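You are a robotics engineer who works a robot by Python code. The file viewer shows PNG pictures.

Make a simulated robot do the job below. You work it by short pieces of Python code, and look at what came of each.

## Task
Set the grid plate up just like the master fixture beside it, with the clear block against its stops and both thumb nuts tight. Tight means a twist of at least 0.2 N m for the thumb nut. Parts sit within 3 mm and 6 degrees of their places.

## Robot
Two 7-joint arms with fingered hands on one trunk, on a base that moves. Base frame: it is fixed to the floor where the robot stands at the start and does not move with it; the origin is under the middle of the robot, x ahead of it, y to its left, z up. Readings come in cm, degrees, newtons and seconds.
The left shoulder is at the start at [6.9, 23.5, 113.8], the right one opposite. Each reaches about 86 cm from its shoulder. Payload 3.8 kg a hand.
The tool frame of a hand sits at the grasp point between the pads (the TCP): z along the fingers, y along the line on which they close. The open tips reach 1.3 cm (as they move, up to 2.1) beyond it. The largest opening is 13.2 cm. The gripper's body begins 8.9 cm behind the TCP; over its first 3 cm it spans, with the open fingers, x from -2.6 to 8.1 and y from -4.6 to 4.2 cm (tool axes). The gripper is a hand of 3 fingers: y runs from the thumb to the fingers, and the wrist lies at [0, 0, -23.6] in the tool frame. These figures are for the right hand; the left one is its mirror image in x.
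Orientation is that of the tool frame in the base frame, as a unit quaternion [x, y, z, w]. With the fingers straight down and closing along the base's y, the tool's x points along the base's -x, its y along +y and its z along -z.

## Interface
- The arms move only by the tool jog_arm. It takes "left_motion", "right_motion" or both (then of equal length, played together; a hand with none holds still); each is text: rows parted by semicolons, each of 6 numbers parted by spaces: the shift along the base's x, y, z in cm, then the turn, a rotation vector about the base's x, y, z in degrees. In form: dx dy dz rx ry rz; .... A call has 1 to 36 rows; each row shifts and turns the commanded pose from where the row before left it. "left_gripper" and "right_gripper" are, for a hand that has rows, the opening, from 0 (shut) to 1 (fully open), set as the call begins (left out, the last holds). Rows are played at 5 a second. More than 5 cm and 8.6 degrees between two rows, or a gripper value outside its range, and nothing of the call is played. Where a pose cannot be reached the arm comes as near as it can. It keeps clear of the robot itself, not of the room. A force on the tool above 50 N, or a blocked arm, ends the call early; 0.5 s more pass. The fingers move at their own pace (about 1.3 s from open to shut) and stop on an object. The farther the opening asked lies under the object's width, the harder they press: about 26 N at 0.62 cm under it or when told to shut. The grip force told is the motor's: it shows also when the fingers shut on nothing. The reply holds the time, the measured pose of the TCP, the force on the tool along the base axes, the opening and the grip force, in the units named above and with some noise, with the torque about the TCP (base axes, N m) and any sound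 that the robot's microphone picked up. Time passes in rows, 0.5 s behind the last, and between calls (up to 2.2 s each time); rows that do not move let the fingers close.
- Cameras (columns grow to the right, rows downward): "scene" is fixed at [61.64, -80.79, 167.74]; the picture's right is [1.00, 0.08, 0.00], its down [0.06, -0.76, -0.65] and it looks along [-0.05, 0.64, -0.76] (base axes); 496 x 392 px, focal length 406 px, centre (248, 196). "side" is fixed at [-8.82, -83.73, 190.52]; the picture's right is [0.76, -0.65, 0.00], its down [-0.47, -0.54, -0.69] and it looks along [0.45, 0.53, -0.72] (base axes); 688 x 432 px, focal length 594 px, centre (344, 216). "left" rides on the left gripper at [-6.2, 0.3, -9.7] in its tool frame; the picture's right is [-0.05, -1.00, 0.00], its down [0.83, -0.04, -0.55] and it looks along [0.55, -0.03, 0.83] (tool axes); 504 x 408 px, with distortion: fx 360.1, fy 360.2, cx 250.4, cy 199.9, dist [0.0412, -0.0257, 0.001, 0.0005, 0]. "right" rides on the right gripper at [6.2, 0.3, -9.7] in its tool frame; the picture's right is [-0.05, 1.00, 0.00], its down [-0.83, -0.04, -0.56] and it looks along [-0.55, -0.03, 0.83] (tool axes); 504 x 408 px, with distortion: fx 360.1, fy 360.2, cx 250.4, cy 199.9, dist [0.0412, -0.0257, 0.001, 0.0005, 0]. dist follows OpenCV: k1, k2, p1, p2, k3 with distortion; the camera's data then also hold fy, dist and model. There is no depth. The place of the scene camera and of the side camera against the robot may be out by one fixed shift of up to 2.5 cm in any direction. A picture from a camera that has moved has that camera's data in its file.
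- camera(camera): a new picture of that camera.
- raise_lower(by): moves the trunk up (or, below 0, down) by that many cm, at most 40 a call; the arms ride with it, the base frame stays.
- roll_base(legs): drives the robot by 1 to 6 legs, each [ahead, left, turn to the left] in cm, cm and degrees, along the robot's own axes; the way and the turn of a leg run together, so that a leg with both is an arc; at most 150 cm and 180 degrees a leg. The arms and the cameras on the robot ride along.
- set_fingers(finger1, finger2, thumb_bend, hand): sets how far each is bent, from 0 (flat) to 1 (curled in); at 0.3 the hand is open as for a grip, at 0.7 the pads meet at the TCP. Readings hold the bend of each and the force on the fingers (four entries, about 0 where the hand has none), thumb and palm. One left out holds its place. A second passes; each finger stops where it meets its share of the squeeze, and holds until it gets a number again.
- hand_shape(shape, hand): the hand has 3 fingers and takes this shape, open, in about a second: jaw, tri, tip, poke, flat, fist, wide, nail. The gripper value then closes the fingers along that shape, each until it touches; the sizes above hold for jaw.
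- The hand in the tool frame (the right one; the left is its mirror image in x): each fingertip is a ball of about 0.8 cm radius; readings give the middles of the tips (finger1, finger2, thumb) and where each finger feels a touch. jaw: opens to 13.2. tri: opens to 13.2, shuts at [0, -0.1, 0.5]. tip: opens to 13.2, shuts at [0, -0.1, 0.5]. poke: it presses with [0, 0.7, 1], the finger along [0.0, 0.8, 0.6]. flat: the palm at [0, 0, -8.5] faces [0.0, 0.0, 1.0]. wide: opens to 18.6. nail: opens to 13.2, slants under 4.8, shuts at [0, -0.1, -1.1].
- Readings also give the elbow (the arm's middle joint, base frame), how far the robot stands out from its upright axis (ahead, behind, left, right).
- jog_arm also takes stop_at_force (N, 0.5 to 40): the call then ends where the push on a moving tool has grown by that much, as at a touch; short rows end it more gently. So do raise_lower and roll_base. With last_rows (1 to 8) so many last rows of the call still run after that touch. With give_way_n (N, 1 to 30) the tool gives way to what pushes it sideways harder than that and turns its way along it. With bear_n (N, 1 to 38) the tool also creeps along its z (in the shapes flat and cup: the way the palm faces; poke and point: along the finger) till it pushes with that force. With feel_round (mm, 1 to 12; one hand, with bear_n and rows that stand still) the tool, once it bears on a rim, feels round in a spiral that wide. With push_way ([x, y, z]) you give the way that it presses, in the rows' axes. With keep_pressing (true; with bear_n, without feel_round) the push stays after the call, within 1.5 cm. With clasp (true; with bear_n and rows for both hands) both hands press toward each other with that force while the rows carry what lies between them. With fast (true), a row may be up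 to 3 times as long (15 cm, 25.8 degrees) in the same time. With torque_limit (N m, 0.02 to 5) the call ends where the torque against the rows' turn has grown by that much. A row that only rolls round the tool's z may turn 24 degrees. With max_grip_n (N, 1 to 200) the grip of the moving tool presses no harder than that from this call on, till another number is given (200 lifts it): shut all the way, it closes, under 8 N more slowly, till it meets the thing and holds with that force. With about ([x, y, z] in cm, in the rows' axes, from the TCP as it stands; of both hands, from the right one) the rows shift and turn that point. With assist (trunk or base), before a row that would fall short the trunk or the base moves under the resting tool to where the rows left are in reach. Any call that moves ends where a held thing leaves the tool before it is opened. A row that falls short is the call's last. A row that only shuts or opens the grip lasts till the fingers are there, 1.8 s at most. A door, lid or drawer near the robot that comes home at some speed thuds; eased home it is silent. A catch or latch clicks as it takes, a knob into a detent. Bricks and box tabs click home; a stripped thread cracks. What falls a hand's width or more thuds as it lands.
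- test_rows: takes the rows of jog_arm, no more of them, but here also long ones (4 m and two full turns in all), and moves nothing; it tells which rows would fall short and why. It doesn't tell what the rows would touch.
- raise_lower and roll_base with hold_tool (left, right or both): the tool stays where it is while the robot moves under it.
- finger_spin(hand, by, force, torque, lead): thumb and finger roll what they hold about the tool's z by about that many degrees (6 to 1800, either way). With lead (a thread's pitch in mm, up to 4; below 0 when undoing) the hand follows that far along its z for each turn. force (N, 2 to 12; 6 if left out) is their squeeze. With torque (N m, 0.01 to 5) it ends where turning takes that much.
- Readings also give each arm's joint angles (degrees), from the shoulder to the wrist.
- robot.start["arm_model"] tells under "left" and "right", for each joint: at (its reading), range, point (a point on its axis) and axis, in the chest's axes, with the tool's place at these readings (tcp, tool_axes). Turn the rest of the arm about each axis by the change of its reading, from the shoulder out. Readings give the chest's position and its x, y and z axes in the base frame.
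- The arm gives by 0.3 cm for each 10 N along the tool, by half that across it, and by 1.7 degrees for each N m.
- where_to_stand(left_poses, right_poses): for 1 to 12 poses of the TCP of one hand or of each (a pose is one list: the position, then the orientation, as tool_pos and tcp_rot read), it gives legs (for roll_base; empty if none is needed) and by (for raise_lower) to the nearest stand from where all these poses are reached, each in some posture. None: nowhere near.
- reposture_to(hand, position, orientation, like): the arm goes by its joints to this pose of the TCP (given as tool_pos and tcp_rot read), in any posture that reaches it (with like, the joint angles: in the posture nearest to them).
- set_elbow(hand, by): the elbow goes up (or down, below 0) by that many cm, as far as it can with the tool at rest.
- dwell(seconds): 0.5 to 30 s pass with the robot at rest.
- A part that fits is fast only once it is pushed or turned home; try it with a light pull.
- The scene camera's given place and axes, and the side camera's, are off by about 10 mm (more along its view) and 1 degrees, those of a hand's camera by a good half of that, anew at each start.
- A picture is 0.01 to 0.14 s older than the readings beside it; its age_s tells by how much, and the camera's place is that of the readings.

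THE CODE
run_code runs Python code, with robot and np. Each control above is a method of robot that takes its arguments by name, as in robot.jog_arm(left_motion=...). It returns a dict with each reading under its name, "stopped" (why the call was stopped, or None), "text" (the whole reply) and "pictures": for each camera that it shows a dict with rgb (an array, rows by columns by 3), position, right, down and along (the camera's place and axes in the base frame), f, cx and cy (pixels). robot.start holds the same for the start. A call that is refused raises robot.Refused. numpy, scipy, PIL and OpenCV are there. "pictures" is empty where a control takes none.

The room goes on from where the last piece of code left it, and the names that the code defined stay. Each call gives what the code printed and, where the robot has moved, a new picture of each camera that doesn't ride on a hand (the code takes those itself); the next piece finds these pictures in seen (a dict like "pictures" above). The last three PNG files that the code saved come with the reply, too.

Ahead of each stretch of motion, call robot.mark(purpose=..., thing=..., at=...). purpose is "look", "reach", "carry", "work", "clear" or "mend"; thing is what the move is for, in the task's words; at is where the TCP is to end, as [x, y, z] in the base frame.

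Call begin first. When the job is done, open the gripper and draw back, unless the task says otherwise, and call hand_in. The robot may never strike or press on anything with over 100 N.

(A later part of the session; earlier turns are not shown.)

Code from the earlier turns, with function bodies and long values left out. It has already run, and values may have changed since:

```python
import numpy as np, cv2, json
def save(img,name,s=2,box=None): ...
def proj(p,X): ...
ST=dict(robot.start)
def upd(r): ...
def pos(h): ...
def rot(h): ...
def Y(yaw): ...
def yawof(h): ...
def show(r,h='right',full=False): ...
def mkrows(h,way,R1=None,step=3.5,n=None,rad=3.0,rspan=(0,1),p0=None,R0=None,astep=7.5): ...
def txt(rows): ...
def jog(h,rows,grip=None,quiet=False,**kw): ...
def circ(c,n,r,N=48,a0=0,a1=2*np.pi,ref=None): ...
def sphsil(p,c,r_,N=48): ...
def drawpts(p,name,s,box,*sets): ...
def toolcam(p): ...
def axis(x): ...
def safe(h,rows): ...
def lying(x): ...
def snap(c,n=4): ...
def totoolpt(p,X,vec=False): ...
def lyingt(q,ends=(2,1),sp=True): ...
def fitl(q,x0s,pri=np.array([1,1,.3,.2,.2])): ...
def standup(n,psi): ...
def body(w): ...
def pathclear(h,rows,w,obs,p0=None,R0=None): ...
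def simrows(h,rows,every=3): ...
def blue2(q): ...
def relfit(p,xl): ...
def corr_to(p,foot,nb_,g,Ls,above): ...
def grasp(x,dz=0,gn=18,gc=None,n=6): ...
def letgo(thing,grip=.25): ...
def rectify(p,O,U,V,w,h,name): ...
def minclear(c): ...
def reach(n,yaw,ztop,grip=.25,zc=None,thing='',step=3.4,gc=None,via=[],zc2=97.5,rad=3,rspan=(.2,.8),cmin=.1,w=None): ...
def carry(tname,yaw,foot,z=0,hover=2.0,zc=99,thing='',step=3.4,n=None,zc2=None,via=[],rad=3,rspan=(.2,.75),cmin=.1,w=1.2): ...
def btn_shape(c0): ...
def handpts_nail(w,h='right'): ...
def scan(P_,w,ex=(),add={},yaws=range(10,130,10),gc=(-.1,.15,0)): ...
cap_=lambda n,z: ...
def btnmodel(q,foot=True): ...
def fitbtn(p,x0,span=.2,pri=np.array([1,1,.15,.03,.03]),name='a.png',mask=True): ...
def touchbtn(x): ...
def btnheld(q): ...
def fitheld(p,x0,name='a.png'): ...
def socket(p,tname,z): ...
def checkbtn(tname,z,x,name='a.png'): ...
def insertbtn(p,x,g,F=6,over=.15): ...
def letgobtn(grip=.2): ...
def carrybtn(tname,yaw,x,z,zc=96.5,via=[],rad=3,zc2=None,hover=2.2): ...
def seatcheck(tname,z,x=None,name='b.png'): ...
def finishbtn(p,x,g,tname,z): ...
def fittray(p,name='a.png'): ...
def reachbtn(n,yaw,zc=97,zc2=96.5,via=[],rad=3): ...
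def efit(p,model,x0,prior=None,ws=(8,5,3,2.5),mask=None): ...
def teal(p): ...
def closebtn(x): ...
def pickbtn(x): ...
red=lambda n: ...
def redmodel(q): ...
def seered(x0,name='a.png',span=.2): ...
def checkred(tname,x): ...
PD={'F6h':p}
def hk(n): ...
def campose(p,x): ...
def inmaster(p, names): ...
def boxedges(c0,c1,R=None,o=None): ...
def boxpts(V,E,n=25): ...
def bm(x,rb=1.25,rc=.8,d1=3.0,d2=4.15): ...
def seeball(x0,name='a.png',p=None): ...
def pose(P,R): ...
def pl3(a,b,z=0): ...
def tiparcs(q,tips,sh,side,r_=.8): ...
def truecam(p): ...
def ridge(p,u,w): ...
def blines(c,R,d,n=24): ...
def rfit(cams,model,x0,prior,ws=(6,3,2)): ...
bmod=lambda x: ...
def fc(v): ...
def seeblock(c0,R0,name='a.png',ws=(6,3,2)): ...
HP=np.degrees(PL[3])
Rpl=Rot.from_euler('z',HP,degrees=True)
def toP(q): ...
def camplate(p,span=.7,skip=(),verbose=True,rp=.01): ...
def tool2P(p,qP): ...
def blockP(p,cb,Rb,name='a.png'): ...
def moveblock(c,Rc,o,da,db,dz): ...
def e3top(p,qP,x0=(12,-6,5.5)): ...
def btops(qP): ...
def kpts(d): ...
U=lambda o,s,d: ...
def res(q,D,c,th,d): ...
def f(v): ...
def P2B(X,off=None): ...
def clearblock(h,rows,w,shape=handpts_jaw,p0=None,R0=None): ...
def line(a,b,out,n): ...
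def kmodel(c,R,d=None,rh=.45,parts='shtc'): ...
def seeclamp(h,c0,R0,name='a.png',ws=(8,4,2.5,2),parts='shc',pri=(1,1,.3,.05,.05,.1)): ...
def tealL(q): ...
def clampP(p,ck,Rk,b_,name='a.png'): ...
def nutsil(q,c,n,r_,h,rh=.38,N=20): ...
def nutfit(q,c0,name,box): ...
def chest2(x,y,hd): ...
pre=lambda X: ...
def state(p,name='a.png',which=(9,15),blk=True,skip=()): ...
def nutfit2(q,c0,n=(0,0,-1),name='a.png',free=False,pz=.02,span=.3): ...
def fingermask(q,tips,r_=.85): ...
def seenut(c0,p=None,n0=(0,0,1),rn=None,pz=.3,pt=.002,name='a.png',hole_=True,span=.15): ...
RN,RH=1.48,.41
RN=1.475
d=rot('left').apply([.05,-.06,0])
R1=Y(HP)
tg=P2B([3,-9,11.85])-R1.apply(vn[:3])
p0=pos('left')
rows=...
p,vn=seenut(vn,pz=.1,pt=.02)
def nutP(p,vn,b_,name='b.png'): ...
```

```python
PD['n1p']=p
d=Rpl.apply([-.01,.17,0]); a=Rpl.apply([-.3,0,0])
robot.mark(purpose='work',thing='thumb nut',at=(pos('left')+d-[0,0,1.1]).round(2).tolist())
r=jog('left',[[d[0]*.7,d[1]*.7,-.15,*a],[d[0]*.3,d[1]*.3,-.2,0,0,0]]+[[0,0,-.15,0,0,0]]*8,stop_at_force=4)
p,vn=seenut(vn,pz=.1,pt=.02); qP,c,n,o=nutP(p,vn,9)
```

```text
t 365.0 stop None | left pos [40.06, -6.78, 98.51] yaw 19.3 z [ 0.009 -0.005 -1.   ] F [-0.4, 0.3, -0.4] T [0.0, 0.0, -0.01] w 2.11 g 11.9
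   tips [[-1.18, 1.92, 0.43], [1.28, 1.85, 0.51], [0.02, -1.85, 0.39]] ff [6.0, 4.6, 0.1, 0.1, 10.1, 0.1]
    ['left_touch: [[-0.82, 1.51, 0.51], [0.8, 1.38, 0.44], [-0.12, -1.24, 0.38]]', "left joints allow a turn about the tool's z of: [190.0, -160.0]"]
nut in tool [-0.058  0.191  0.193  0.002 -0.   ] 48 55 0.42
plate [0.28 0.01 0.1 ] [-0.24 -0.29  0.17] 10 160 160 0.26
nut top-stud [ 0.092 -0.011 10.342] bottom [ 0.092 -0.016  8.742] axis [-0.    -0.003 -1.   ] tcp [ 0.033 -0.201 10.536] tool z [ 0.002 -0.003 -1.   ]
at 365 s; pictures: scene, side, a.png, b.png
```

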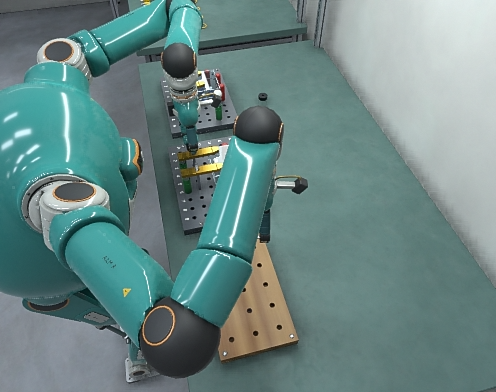

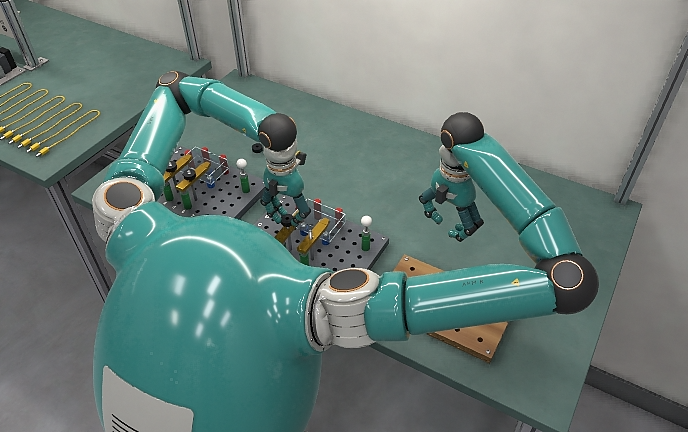

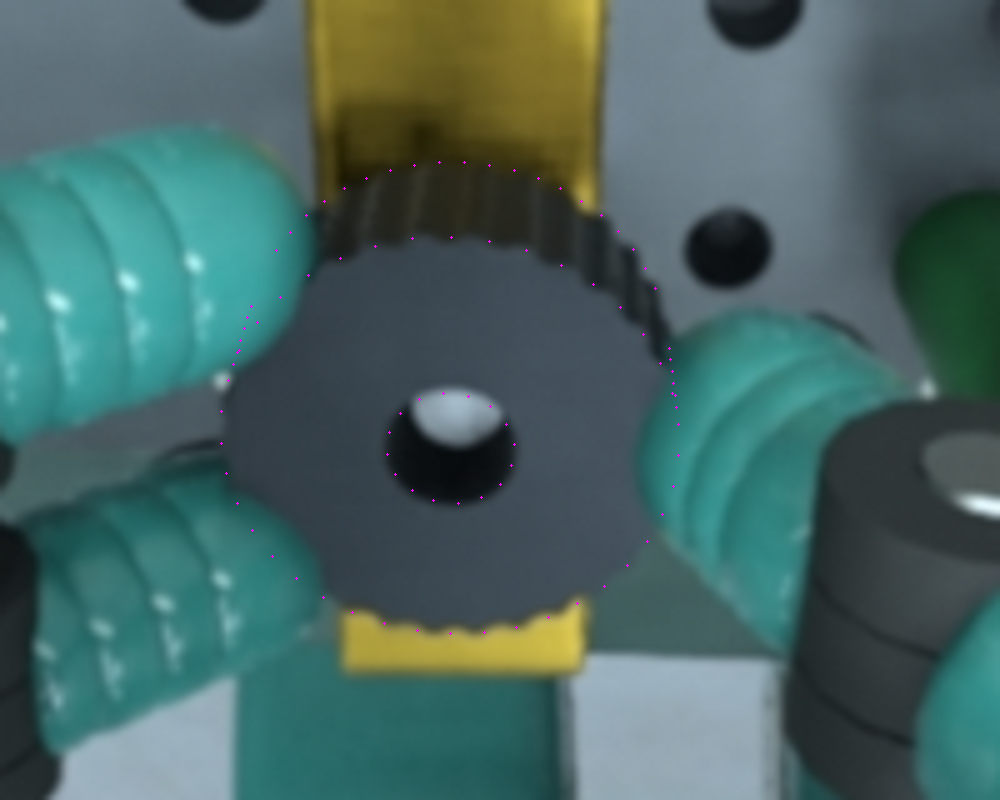

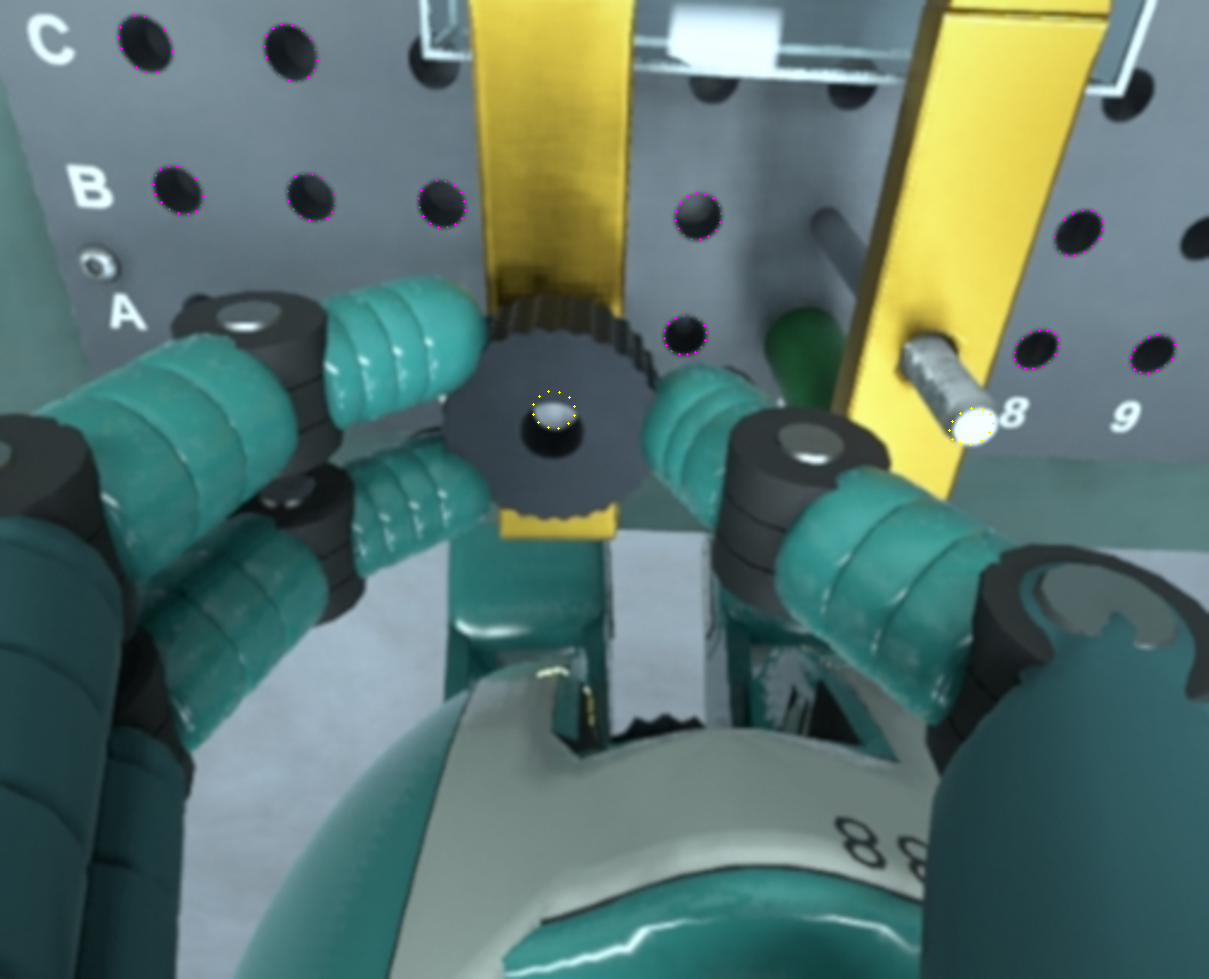

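```python
r=jog('left',[[0,0,-.15,0,0,0]]*10,stop_at_force=4)
p,vn=seenut(vn,pz=.1,pt=.02,hole_=False); qP,c,n,o=nutP(p,vn,9)
```

```text
t 367.1 stop stopped in row 8 (left hand): the force on the tool changed by as much as was asked; the commanded pose now lies on the row's line, as far along as the tool got | left pos [40.0, -6.97, 97.87] yaw 19.3 z [ 0.009 -0.005 -1.   ] F [0.1, 0.3, 0.8] T [0.03, 0.05, -0.05] w 2.09 g 12.3
   tips [[-1.18, 1.92, 0.43], [1.28, 1.85, 0.51], [0.02, -1.85, 0.39]] ff [6.7, 4.9, 0.1, 0.0, 10.6, 0.0]
    ['left_touch: [[-0.83, 1.51, 0.47], [0.8, 1.28, 0.51], [-0.14, -1.16, 0.44]]', "left joints allow a turn about the tool's z of: [180.0, -160.0]", "stopped in row 8 (left hand): the force on the tool changed by as much as was asked; the commanded pose now lies on the row's line, as far along as the tool got"]
nut in tool [-0.075  0.179  0.163 -0.001  0.006] 31 36 0.34
plate [ 0.19 -0.14  0.26] [-0.25 -0.29  0.17] 10 157 160 0.26
nut top-stud [ 0.068 -0.028  9.568] bottom [ 0.072 -0.023  7.968] axis [ 0.002  0.003 -1.   ] tcp [-0.007 -0.206  9.731] tool z [ 0.002 -0.003 -1.   ]
at 367 s; pictures: scene, side, a.png, b.png
```

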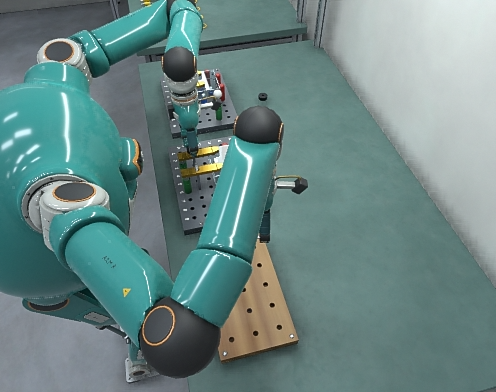

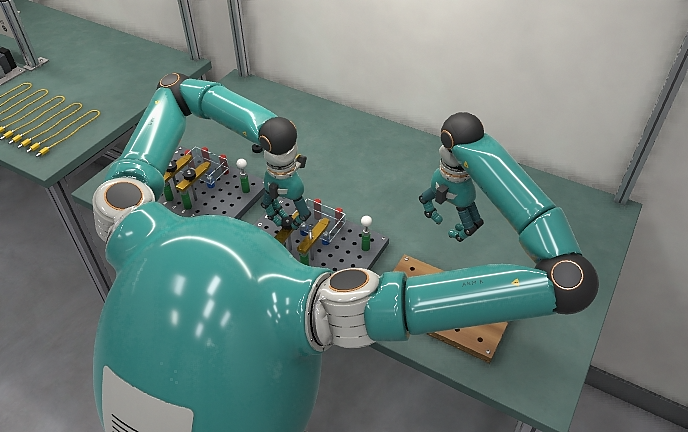

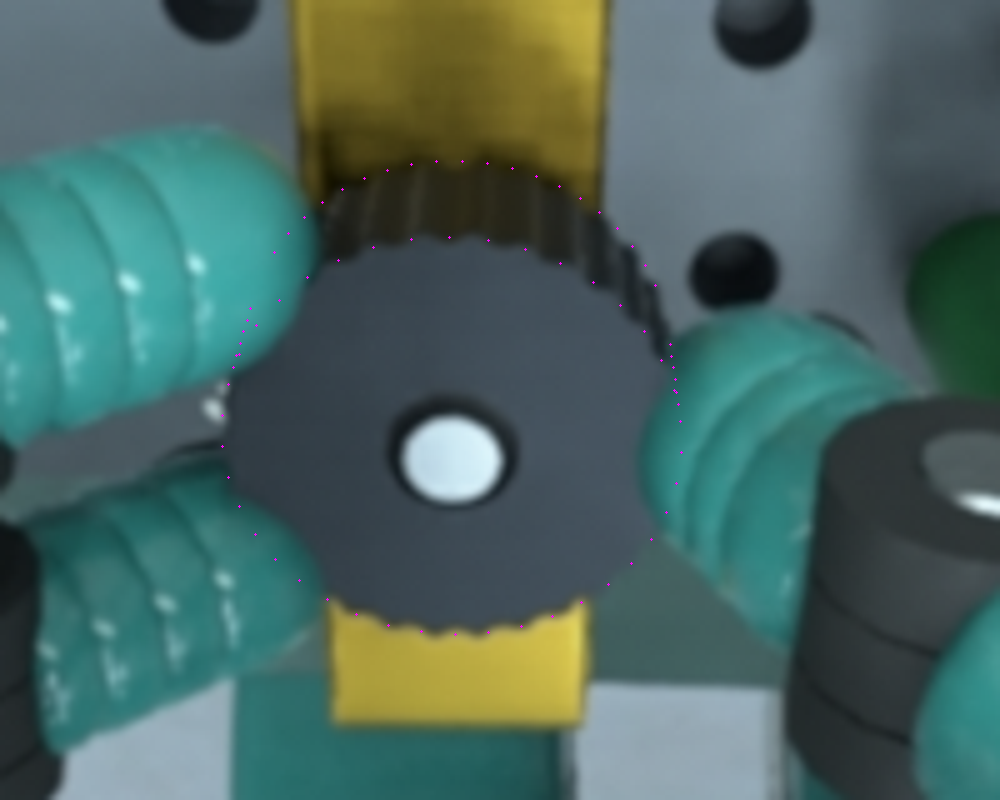

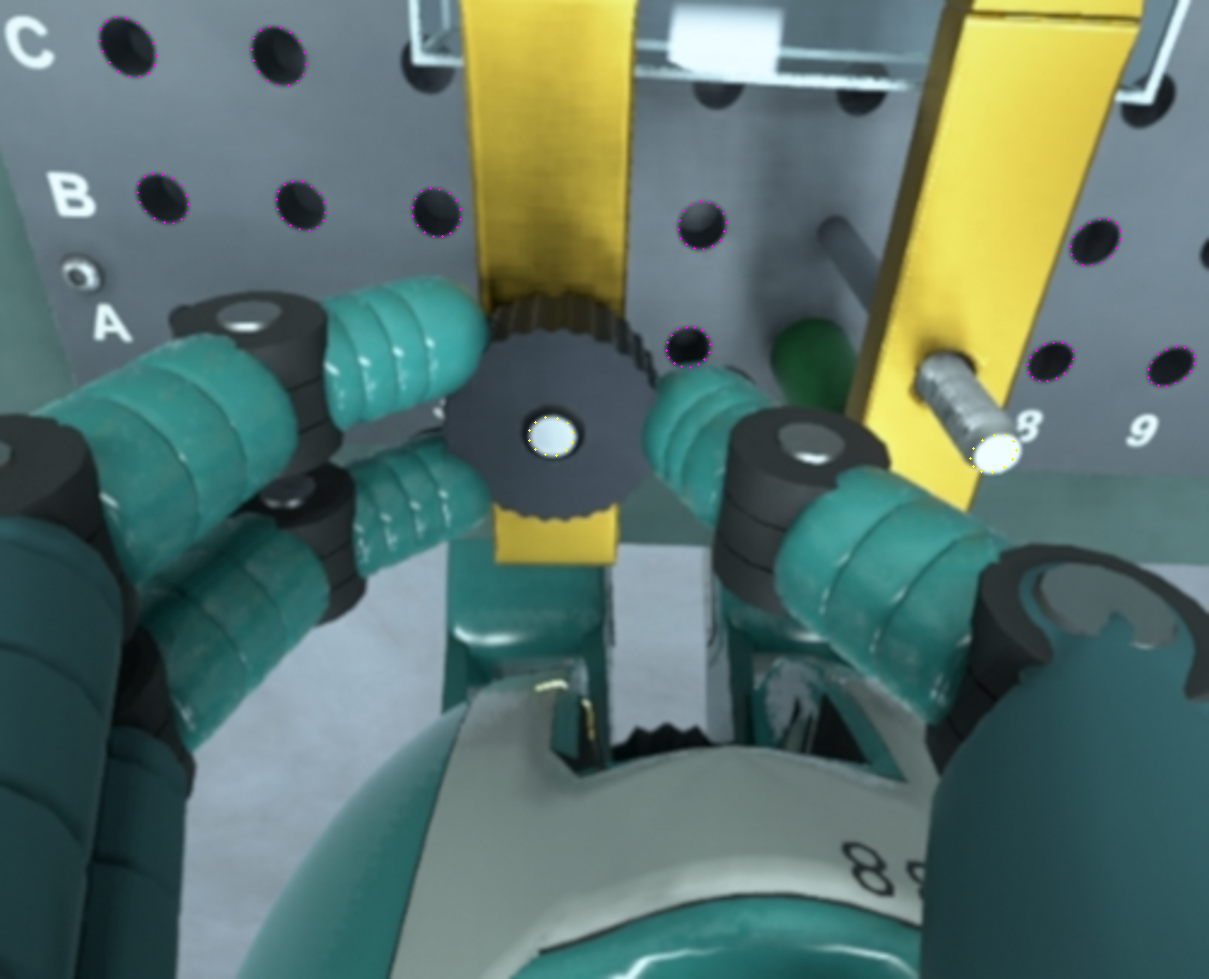

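```python
robot.mark(purpose='work',thing='thumb nut',at=(pos('left')-[0,0,.6]).round(2).tolist())
r=upd(robot.finger_spin(hand='left',by=360,force=7,torque=.12,lead=1.25)); show(r,'left'); print(r['left_joint angles'])
p,vn=seenut(vn,pz=.15,pt=.02,hole_=False,span=.2); qP,c,n,o=nutP(p,vn,9)
```

```text
t 402.7 stop None | left pos [39.89, -6.66, 97.56] yaw 19.1 z [ 0.012  0.002 -1.   ] F [-0.3, 0.7, 0.2] T [0.03, 0.0, -0.01] w 3.09 g 0.0
   tips [[-1.14, 2.36, 0.58], [1.22, 2.36, 0.52], [0.01, -2.49, 0.42]] ff [0.0, 0.1, 0.1, 0.1, 0.1, 0.0]
    ['left_mean force: [0.06, 0.01, -0.19]', 'right_mean force: [-0.23, 0.03, 0.18]', 'fingers rolled: 360.0', 'strokes: 6']
[101.1, 44.0, -56.1, 130.0, -81.3, 102.2, 14.8]
nut in tool [-0.113 -0.106 -0.005  0.006  0.   ] 57 65 0.43
plate [ 0.21 -0.09  0.24] [-0.19 -0.1   0.05] 10 155 158 0.23
nut top-stud [ 0.051 -0.028  9.45 ] bottom [ 0.059 -0.026  7.85 ] axis [ 0.005  0.001 -1.   ] tcp [-0.061  0.078  9.444] tool z [ 0.01   0.001 -1.   ]
at 403 s; pictures: scene, side, a.png, b.png
```

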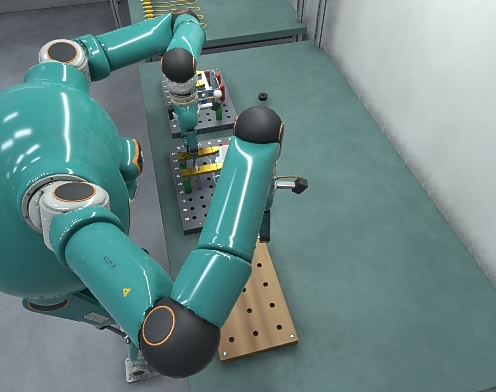

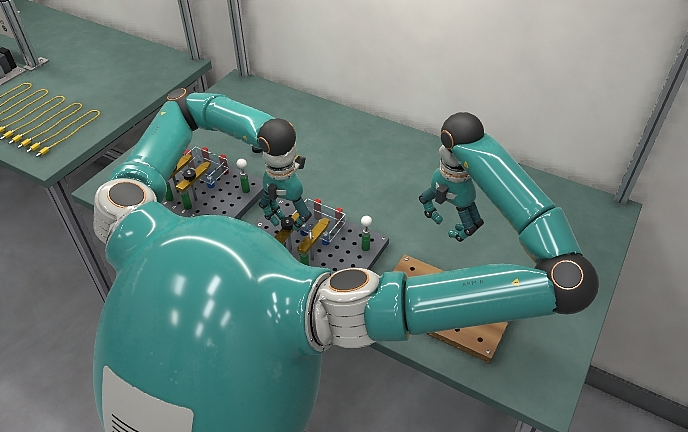

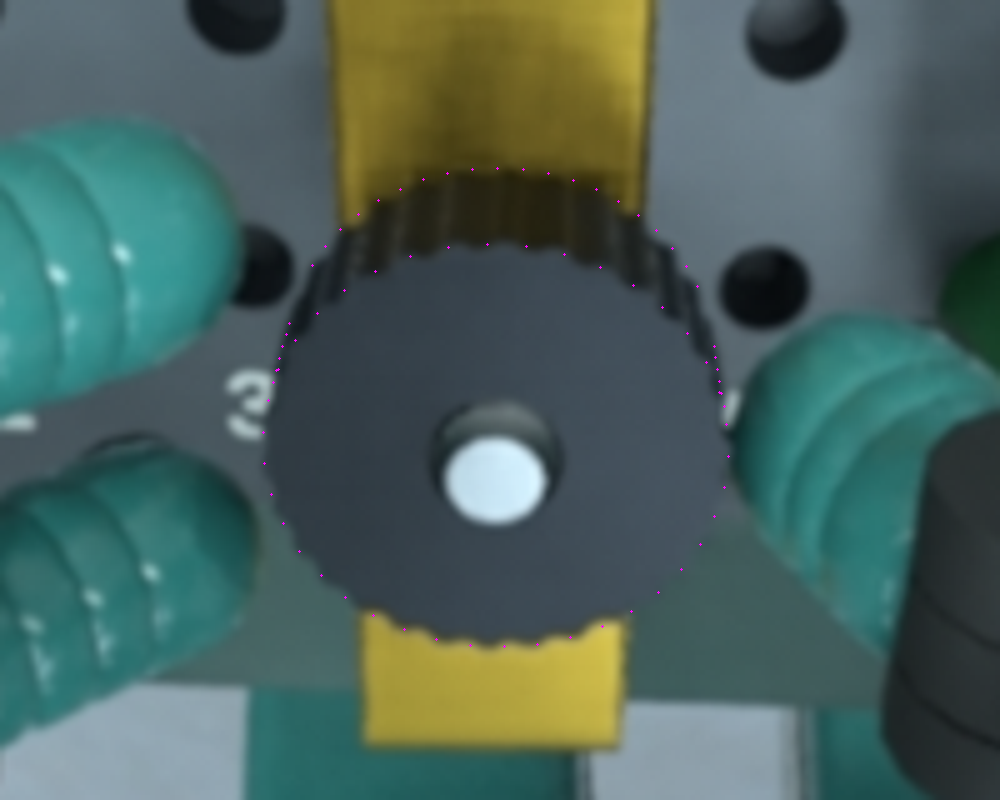

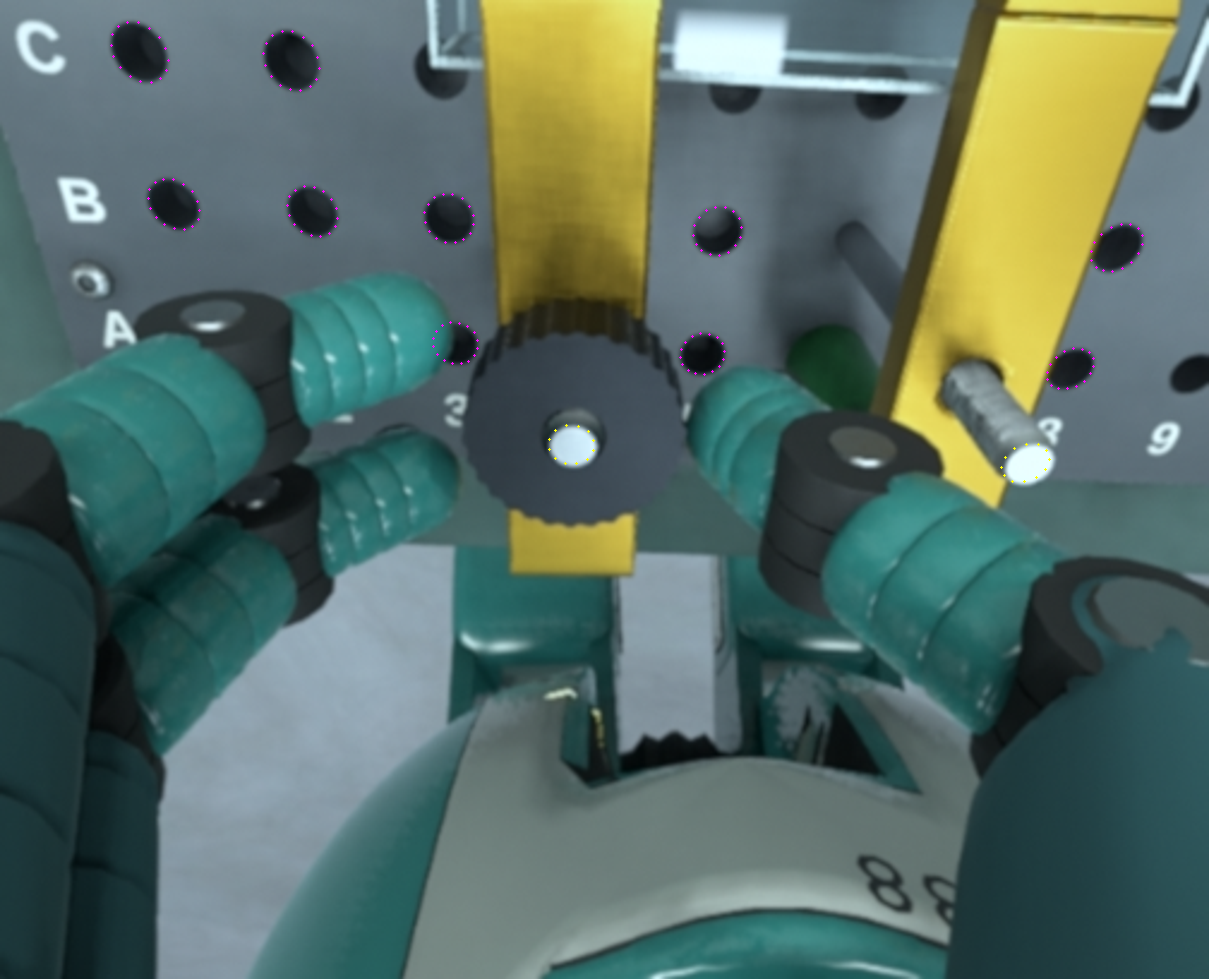

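```python
def rollrows(deg,top=23.5):
    n=int(np.ceil(abs(deg)/top))+2; w=np.minimum(1,np.minimum(np.arange(1,n+1),np.arange(n,0,-1))/3.0)
    while (w/w.sum()*abs(deg)).max()>top: n+=1; w=np.minimum(1,np.minimum(np.arange(1,n+1),np.arange(n,0,-1))/3.0)
    z=rot('left').apply([0,0,1]); return np.c_[np.zeros((n,3)),np.outer(w/w.sum()*deg,z)]
j7=lambda:ST['left_joint angles'][6]
for dg in(165,-145): print(dg,robot.test_rows(left_motion=txt(rollrows(dg)))['text'][:150])
print(j7(),[l for l in ST['text'].split('\n') if 'allow' in l])
```

```text
165 every row is in reach
left fingertips at the last pose, as now bent (base frame): [[40.2, -9.3, 97.0], [42.2, -8.0, 97.1], [38.4, -4.6, 97.1]]
-145 every row is in reach
left fingertips at the last pose, as now bent (base frame): [[38.0, -8.7, 96.9], [40.3, -9.3, 97.1], [40.5, -4.3, 97.2]]
14.8 []
at 403 s; pictures: scene, side
```

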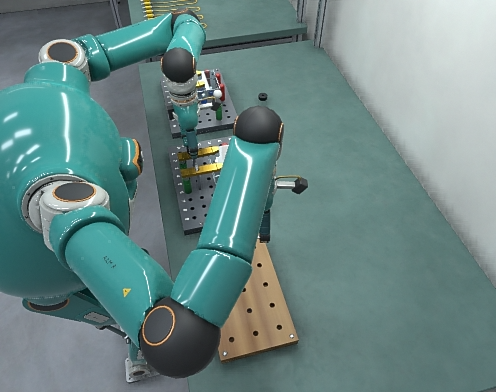

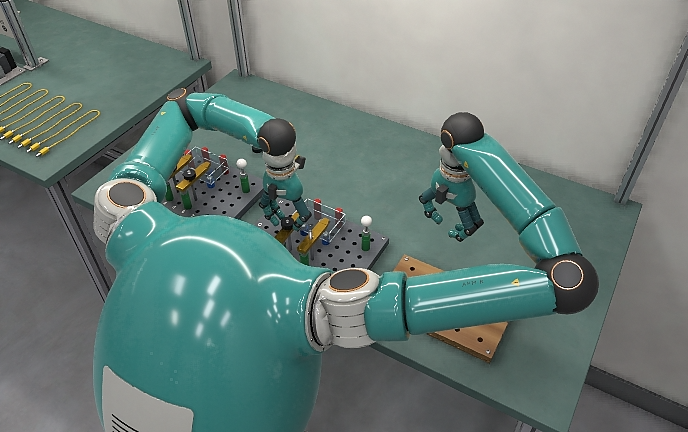

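```python
def brief(r): print('t',r['t'],'stop',r['stopped'],'pos',r['left_tool_pos'],'yaw %.1f'%yawof('left'),'j',r['left_joint angles'],'F',r['left_contact_force'],'T',r['left_torque'],'w',r['left_gripper_width'],'ff',r['left_finger forces'],[l for l in r['text'].split('\n') if 'sound' in l or 'heard' in l or 'left_touch' in l or 'micro' in l or 'short' in l])
def turn(deg,gn=9,tl=.12,nz=4,top=23.5):
    r=jog('left',np.vstack([np.zeros((nz,6)),rollrows(deg,top)]),grip=0,max_grip_n=gn,torque_limit=tl,quiet=True); brief(r); return r
r=turn(160)
p=snap('left'); save(p['rgb'],'a.png',2)
```

```text
t 406.2 stop None pos [39.91, -6.7, 97.52] yaw -141.1 j [103.5, 45.5, -58.9, 130.2, -80.6, 99.3, -145.8] F [0.2, -0.4, 0.2] T [-0.02, 0.01, 0.03] w 1.93 ff [4.0, 3.5, 0.0, 0.0, 6.0, 0.1] ['left_touch: [[-0.75, 1.16, 0.64], [0.65, 1.2, 0.5], [-0.06, -1.48, 0.48]]']
at 406 s; pictures: scene, side, a.png
```

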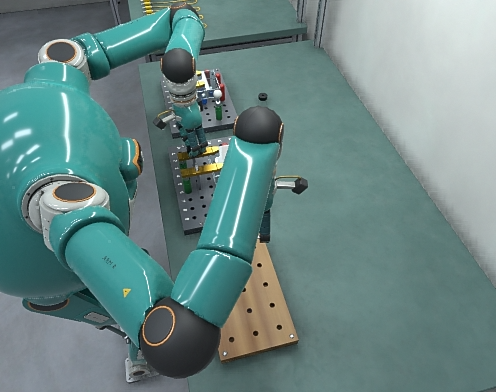

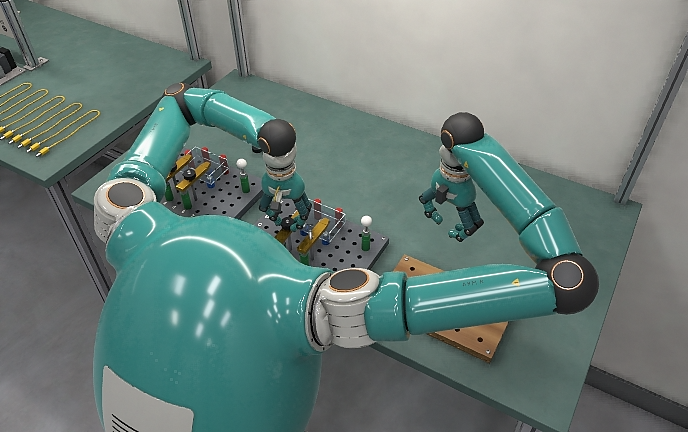

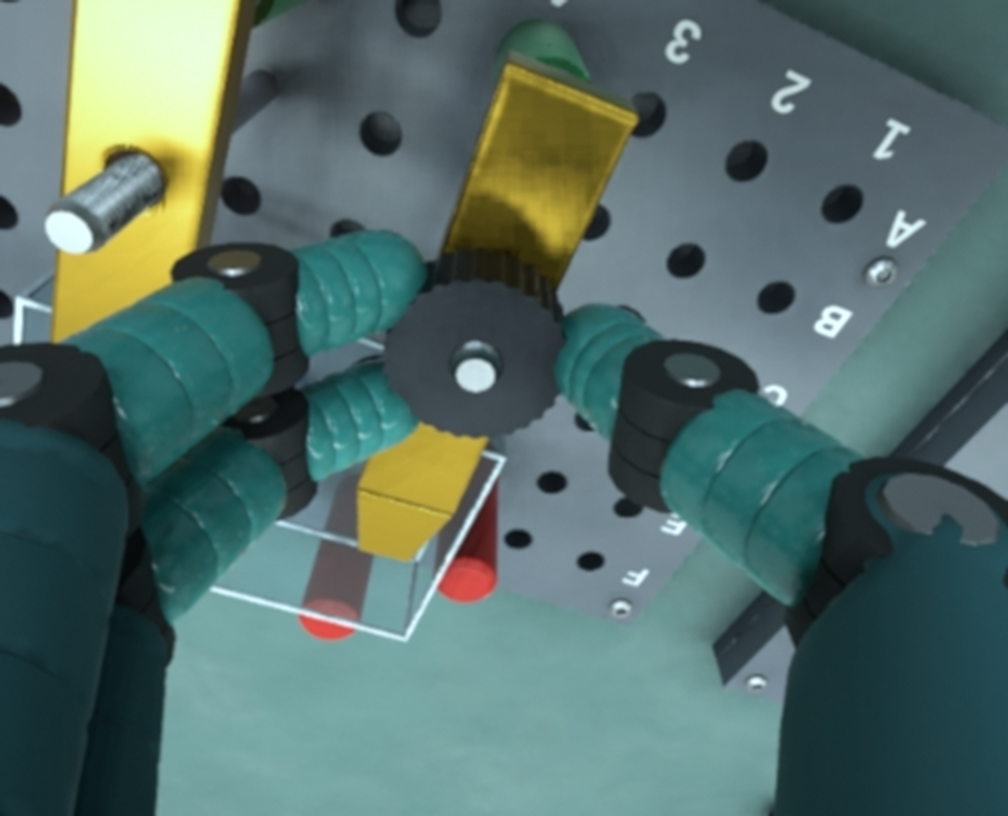

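```python
qP=state(p,'b.png')
def back(deg,dz=0,grip=.28):
    rows=np.vstack([np.zeros((2,6)),rollrows(-deg)])
    if dz is not None and np.any(dz): rows=np.vstack([rows,[[*(dz if np.ndim(dz) else [0,0,dz]),0,0,0]]])
    r=jog('left',rows,grip=grip,quiet=True); brief(r); return r
def nutz(b_,p=None):
    global vn
    p,vn=seenut(vn,p,pz=.15,pt=.005,hole_=False,span=.12); qP,c,n,o=nutP(p,vn,b_,'c.png'); return p,c,o
p,c,o=nutz(9,p)
r=back(300,-.08); r=turn(300)
p,c,o=nutz(9)
```

```text
plate [0.05 0.02 0.22] [-0.18  0.19 -0.03] 10 147 157 0.31
clamp b=9 [0.048 0.09 ] deg 1.78 45 53 0.23
clamp b=15 [ 0.01  -0.094] deg 0.05 26 39 0.29
block - master (a,b) [ 0.01  -0.075] deg -0.23 51 51 0.09
nut in tool [-0.062 -0.064  0.059 -0.003 -0.001] 37 40 0.34
plate [0.05 0.02 0.22] [-0.18  0.19 -0.03] 10 147 157 0.31
nut top-stud [-0.015 -0.034  9.332] bottom [ 0.011 -0.036  7.732] axis [ 0.016 -0.001 -1.   ] tcp [ 0.064 -0.074  9.392] tool z [ 0.019 -0.001 -1.   ]
t 410.9 stop None pos [39.83, -6.64, 97.53] yaw 159.1 j [122.9, 52.0, -80.6, 130.7, -74.4, 79.8, 150.3] F [-0.7, -0.3, -0.2] T [0.02, -0.01, -0.02] w 3.63 ff [0.1, 0.0, 0.1, 0.0, 0.0, 0.1] []
t 415.7 stop None pos [39.86, -6.78, 97.48] yaw -141.2 j [104.7, 45.8, -59.5, 130.6, -80.4, 98.6, -145.4] F [-1.0, -0.5, -0.3] T [-0.02, 0.03, 0.01] w 2.16 ff [2.7, 2.7, 0.0, 0.0, 5.0, 0.0] ['left_touch: [[-0.83, 1.01, 0.51], [0.95, 1.04, 0.46], [0.14, -1.51, 0.45]]']
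nut in tool [-0.002 -0.084  0.148 -0.005 -0.002] 33 39 0.38
plate [ 0.04 -0.01  0.22] [-0.2   0.09 -0.07] 10 146 158 0.29
nut top-stud [-0.014 -0.033  9.213] bottom [ 0.018 -0.037  7.613] axis [ 0.02  -0.003 -1.   ] tcp [ 0.012 -0.11   9.362] tool z [ 0.026 -0.003 -1.   ]
at 416 s; pictures: scene, side, b.png, a.png, c.png
```

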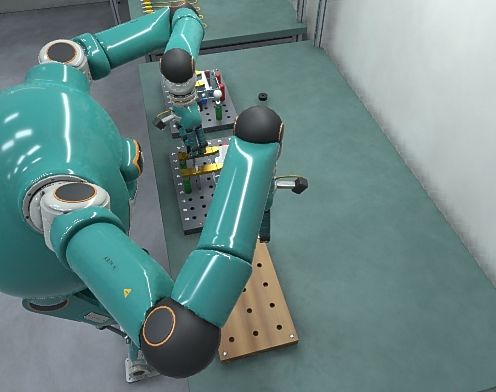

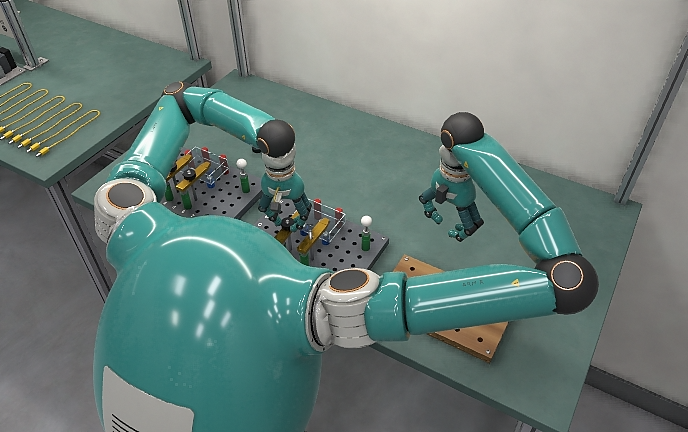

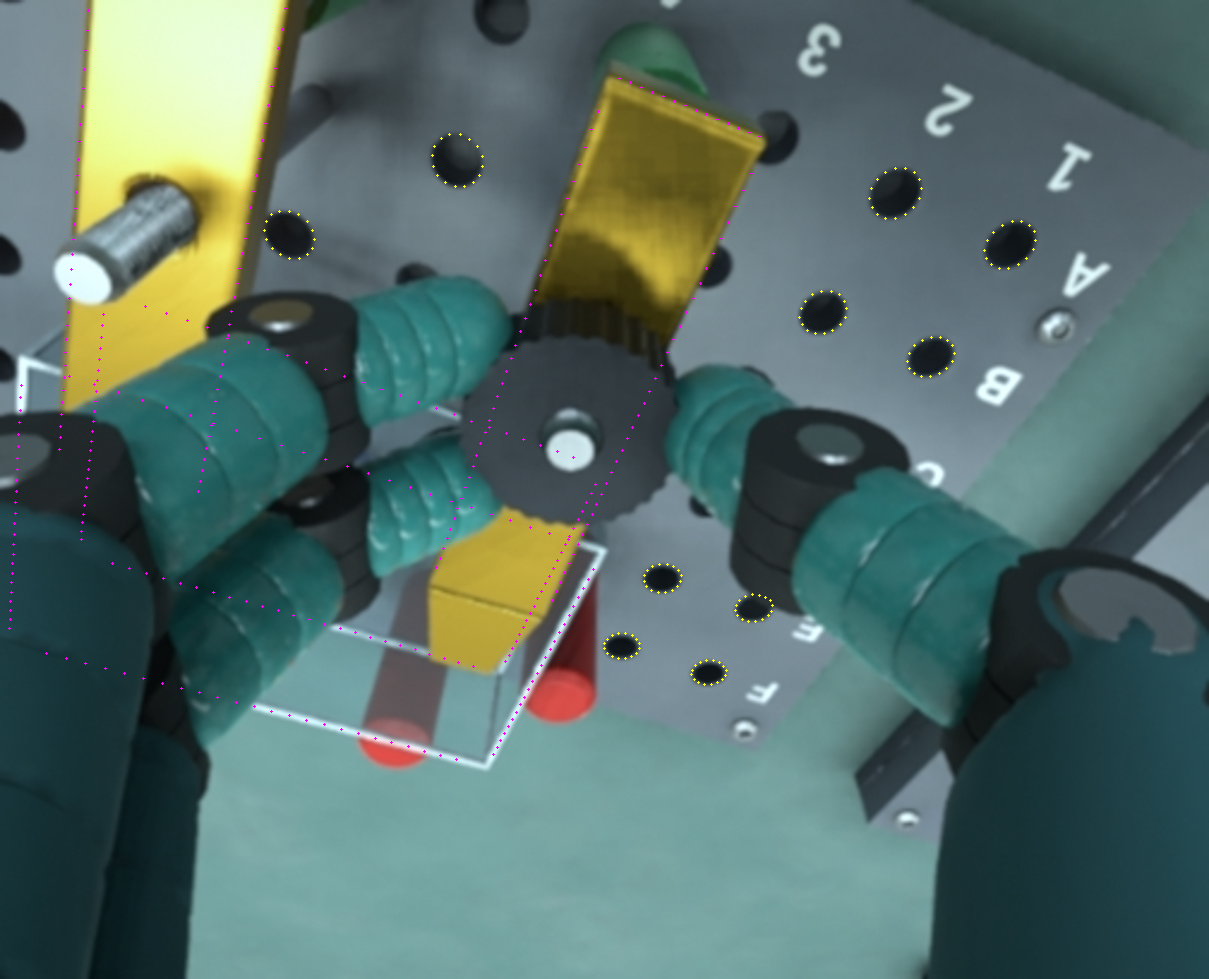

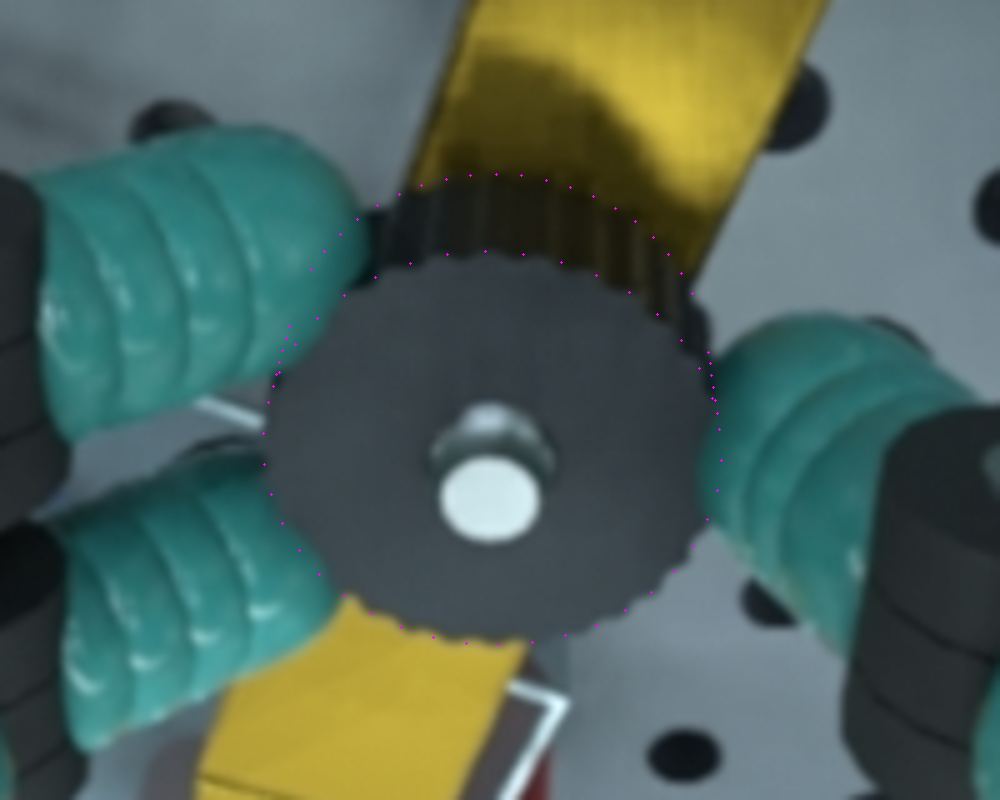

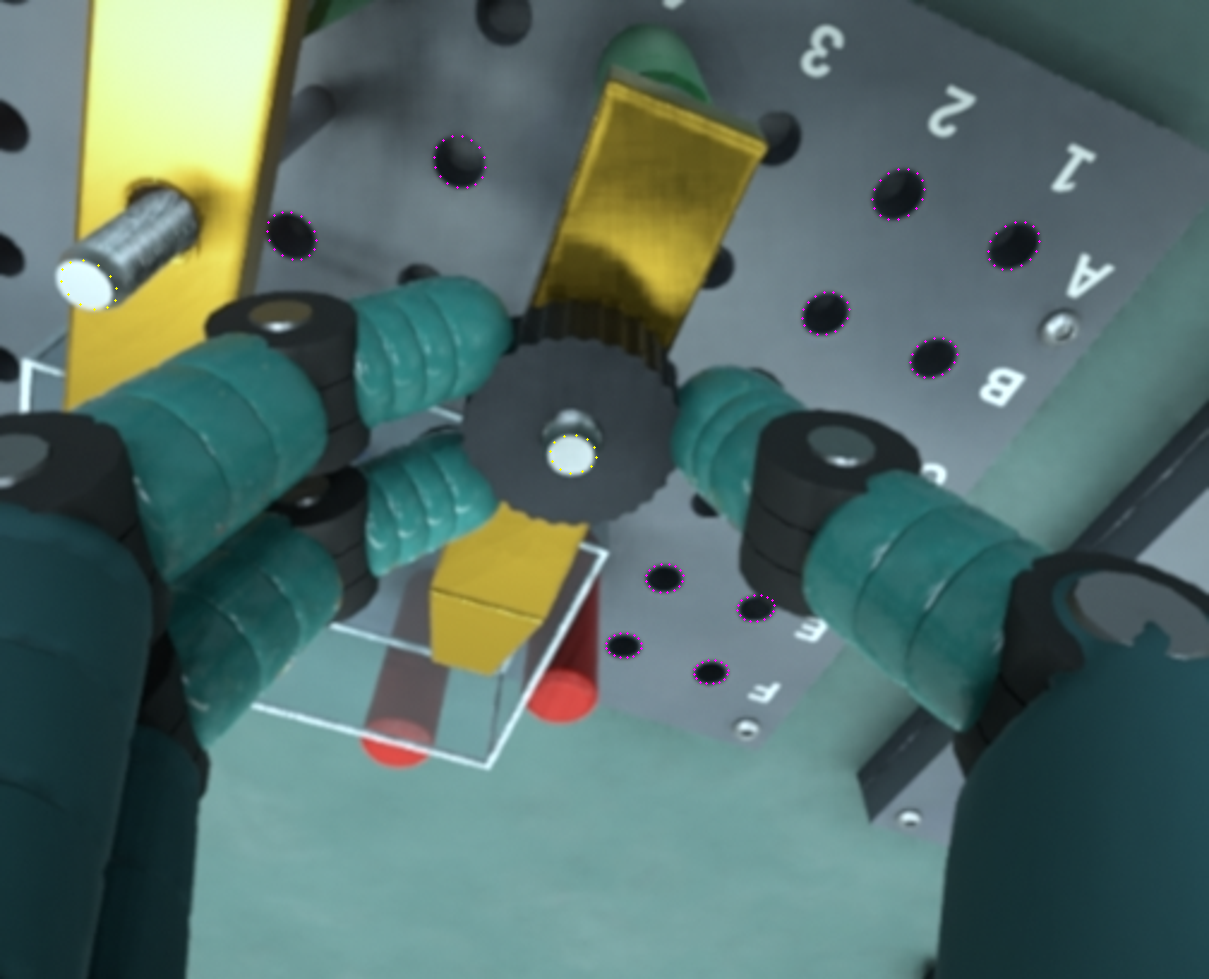

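```python
def back(deg,o=None,b_=9,zt=None,grip=.28):
    rows=np.vstack([np.zeros((2,6)),rollrows(-deg)])
    if o is not None:
        d=Rpl.apply(np.r_[[3,-b_]-o[:2],0 if zt is None else zt-o[2]]); a=np.degrees(np.cross(rot('left').apply([0,0,1]),[0,0,-1]))
        rows=np.vstack([rows,[[*(d*[.6,.6,1]),*(a*.8)]]])
    r=jog('left',rows,grip=grip,quiet=True); brief(r); return r
for k in range(2):
    r=back(280,o,9,max(9.17,c[2]+.02)); r=turn(280)
    p,c,o=nutz(9)
    if r['stopped']: break
```

```text
t 420.3 stop None pos [39.85, -6.57, 97.31] yaw 139.4 j [120.6, 51.7, -77.8, 130.4, -74.7, 82.2, 130.8] F [0.3, -0.7, -0.3] T [0.0, -0.05, 0.02] w 3.56 ff [0.1, 0.1, 0.0, 0.0, 0.0, 0.1] []
t 424.7 stop None pos [39.79, -6.67, 97.17] yaw -141.4 j [102.6, 45.0, -58.3, 129.9, -80.6, 100.1, -146.0] F [-3.1, -1.2, -0.1] T [-0.04, 0.04, 0.05] w 1.88 ff [4.7, 5.0, 0.0, 0.1, 9.1, 0.1] ['left_touch: [[-0.82, 1.11, 0.58], [0.84, 1.24, 0.52], [0.01, -1.21, 0.45]]']
nut in tool [-0.007  0.009  0.044 -0.002 -0.   ] 34 39 0.35
plate [0.04 0.04 0.1 ] [-0.15  0.12 -0.19] 10 150 159 0.28
nut top-stud [-0.011 -0.048  9.13 ] bottom [-0.001 -0.041  7.53 ] axis [ 0.006  0.004 -1.   ] tcp [-0.008 -0.037  9.174] tool z [ 0.008  0.005 -1.   ]
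t 429.2 stop None pos [39.85, -6.58, 97.3] yaw 139.3 j [120.5, 51.8, -77.8, 130.3, -74.4, 82.1, 130.4] F [-0.5, 0.2, 0.3] T [-0.05, 0.0, -0.01] w 3.67 ff [0.0, 0.1, 0.0, 0.0, 0.1, 0.0] []
t 433.8 stop None pos [39.81, -6.62, 97.42] yaw -140.8 j [101.8, 45.1, -58.5, 129.6, -80.8, 99.7, -146.3] F [-1.3, -1.3, -0.6] T [-0.04, 0.05, 0.03] w 1.99 ff [3.9, 4.3, 0.0, 0.0, 7.4, 0.1] ['left_touch: [[-0.71, 1.17, 0.52], [0.74, 1.26, 0.52], [0.0, -1.3, 0.41]]']
nut in tool [-0.    -0.004  0.155 -0.     0.002] 35 37 0.34
plate [0.04 0.1  0.36] [-0.07  0.16  0.05] 10 156 160 0.31
nut top-stud [-0.001 -0.017  9.007] bottom [ 0.001 -0.024  7.407] axis [ 0.001 -0.004 -1.   ] tcp [ 0.001 -0.02   9.162] tool z [ 0.001 -0.003 -1.   ]
at 434 s; pictures: scene, side, a.png, c.png
```

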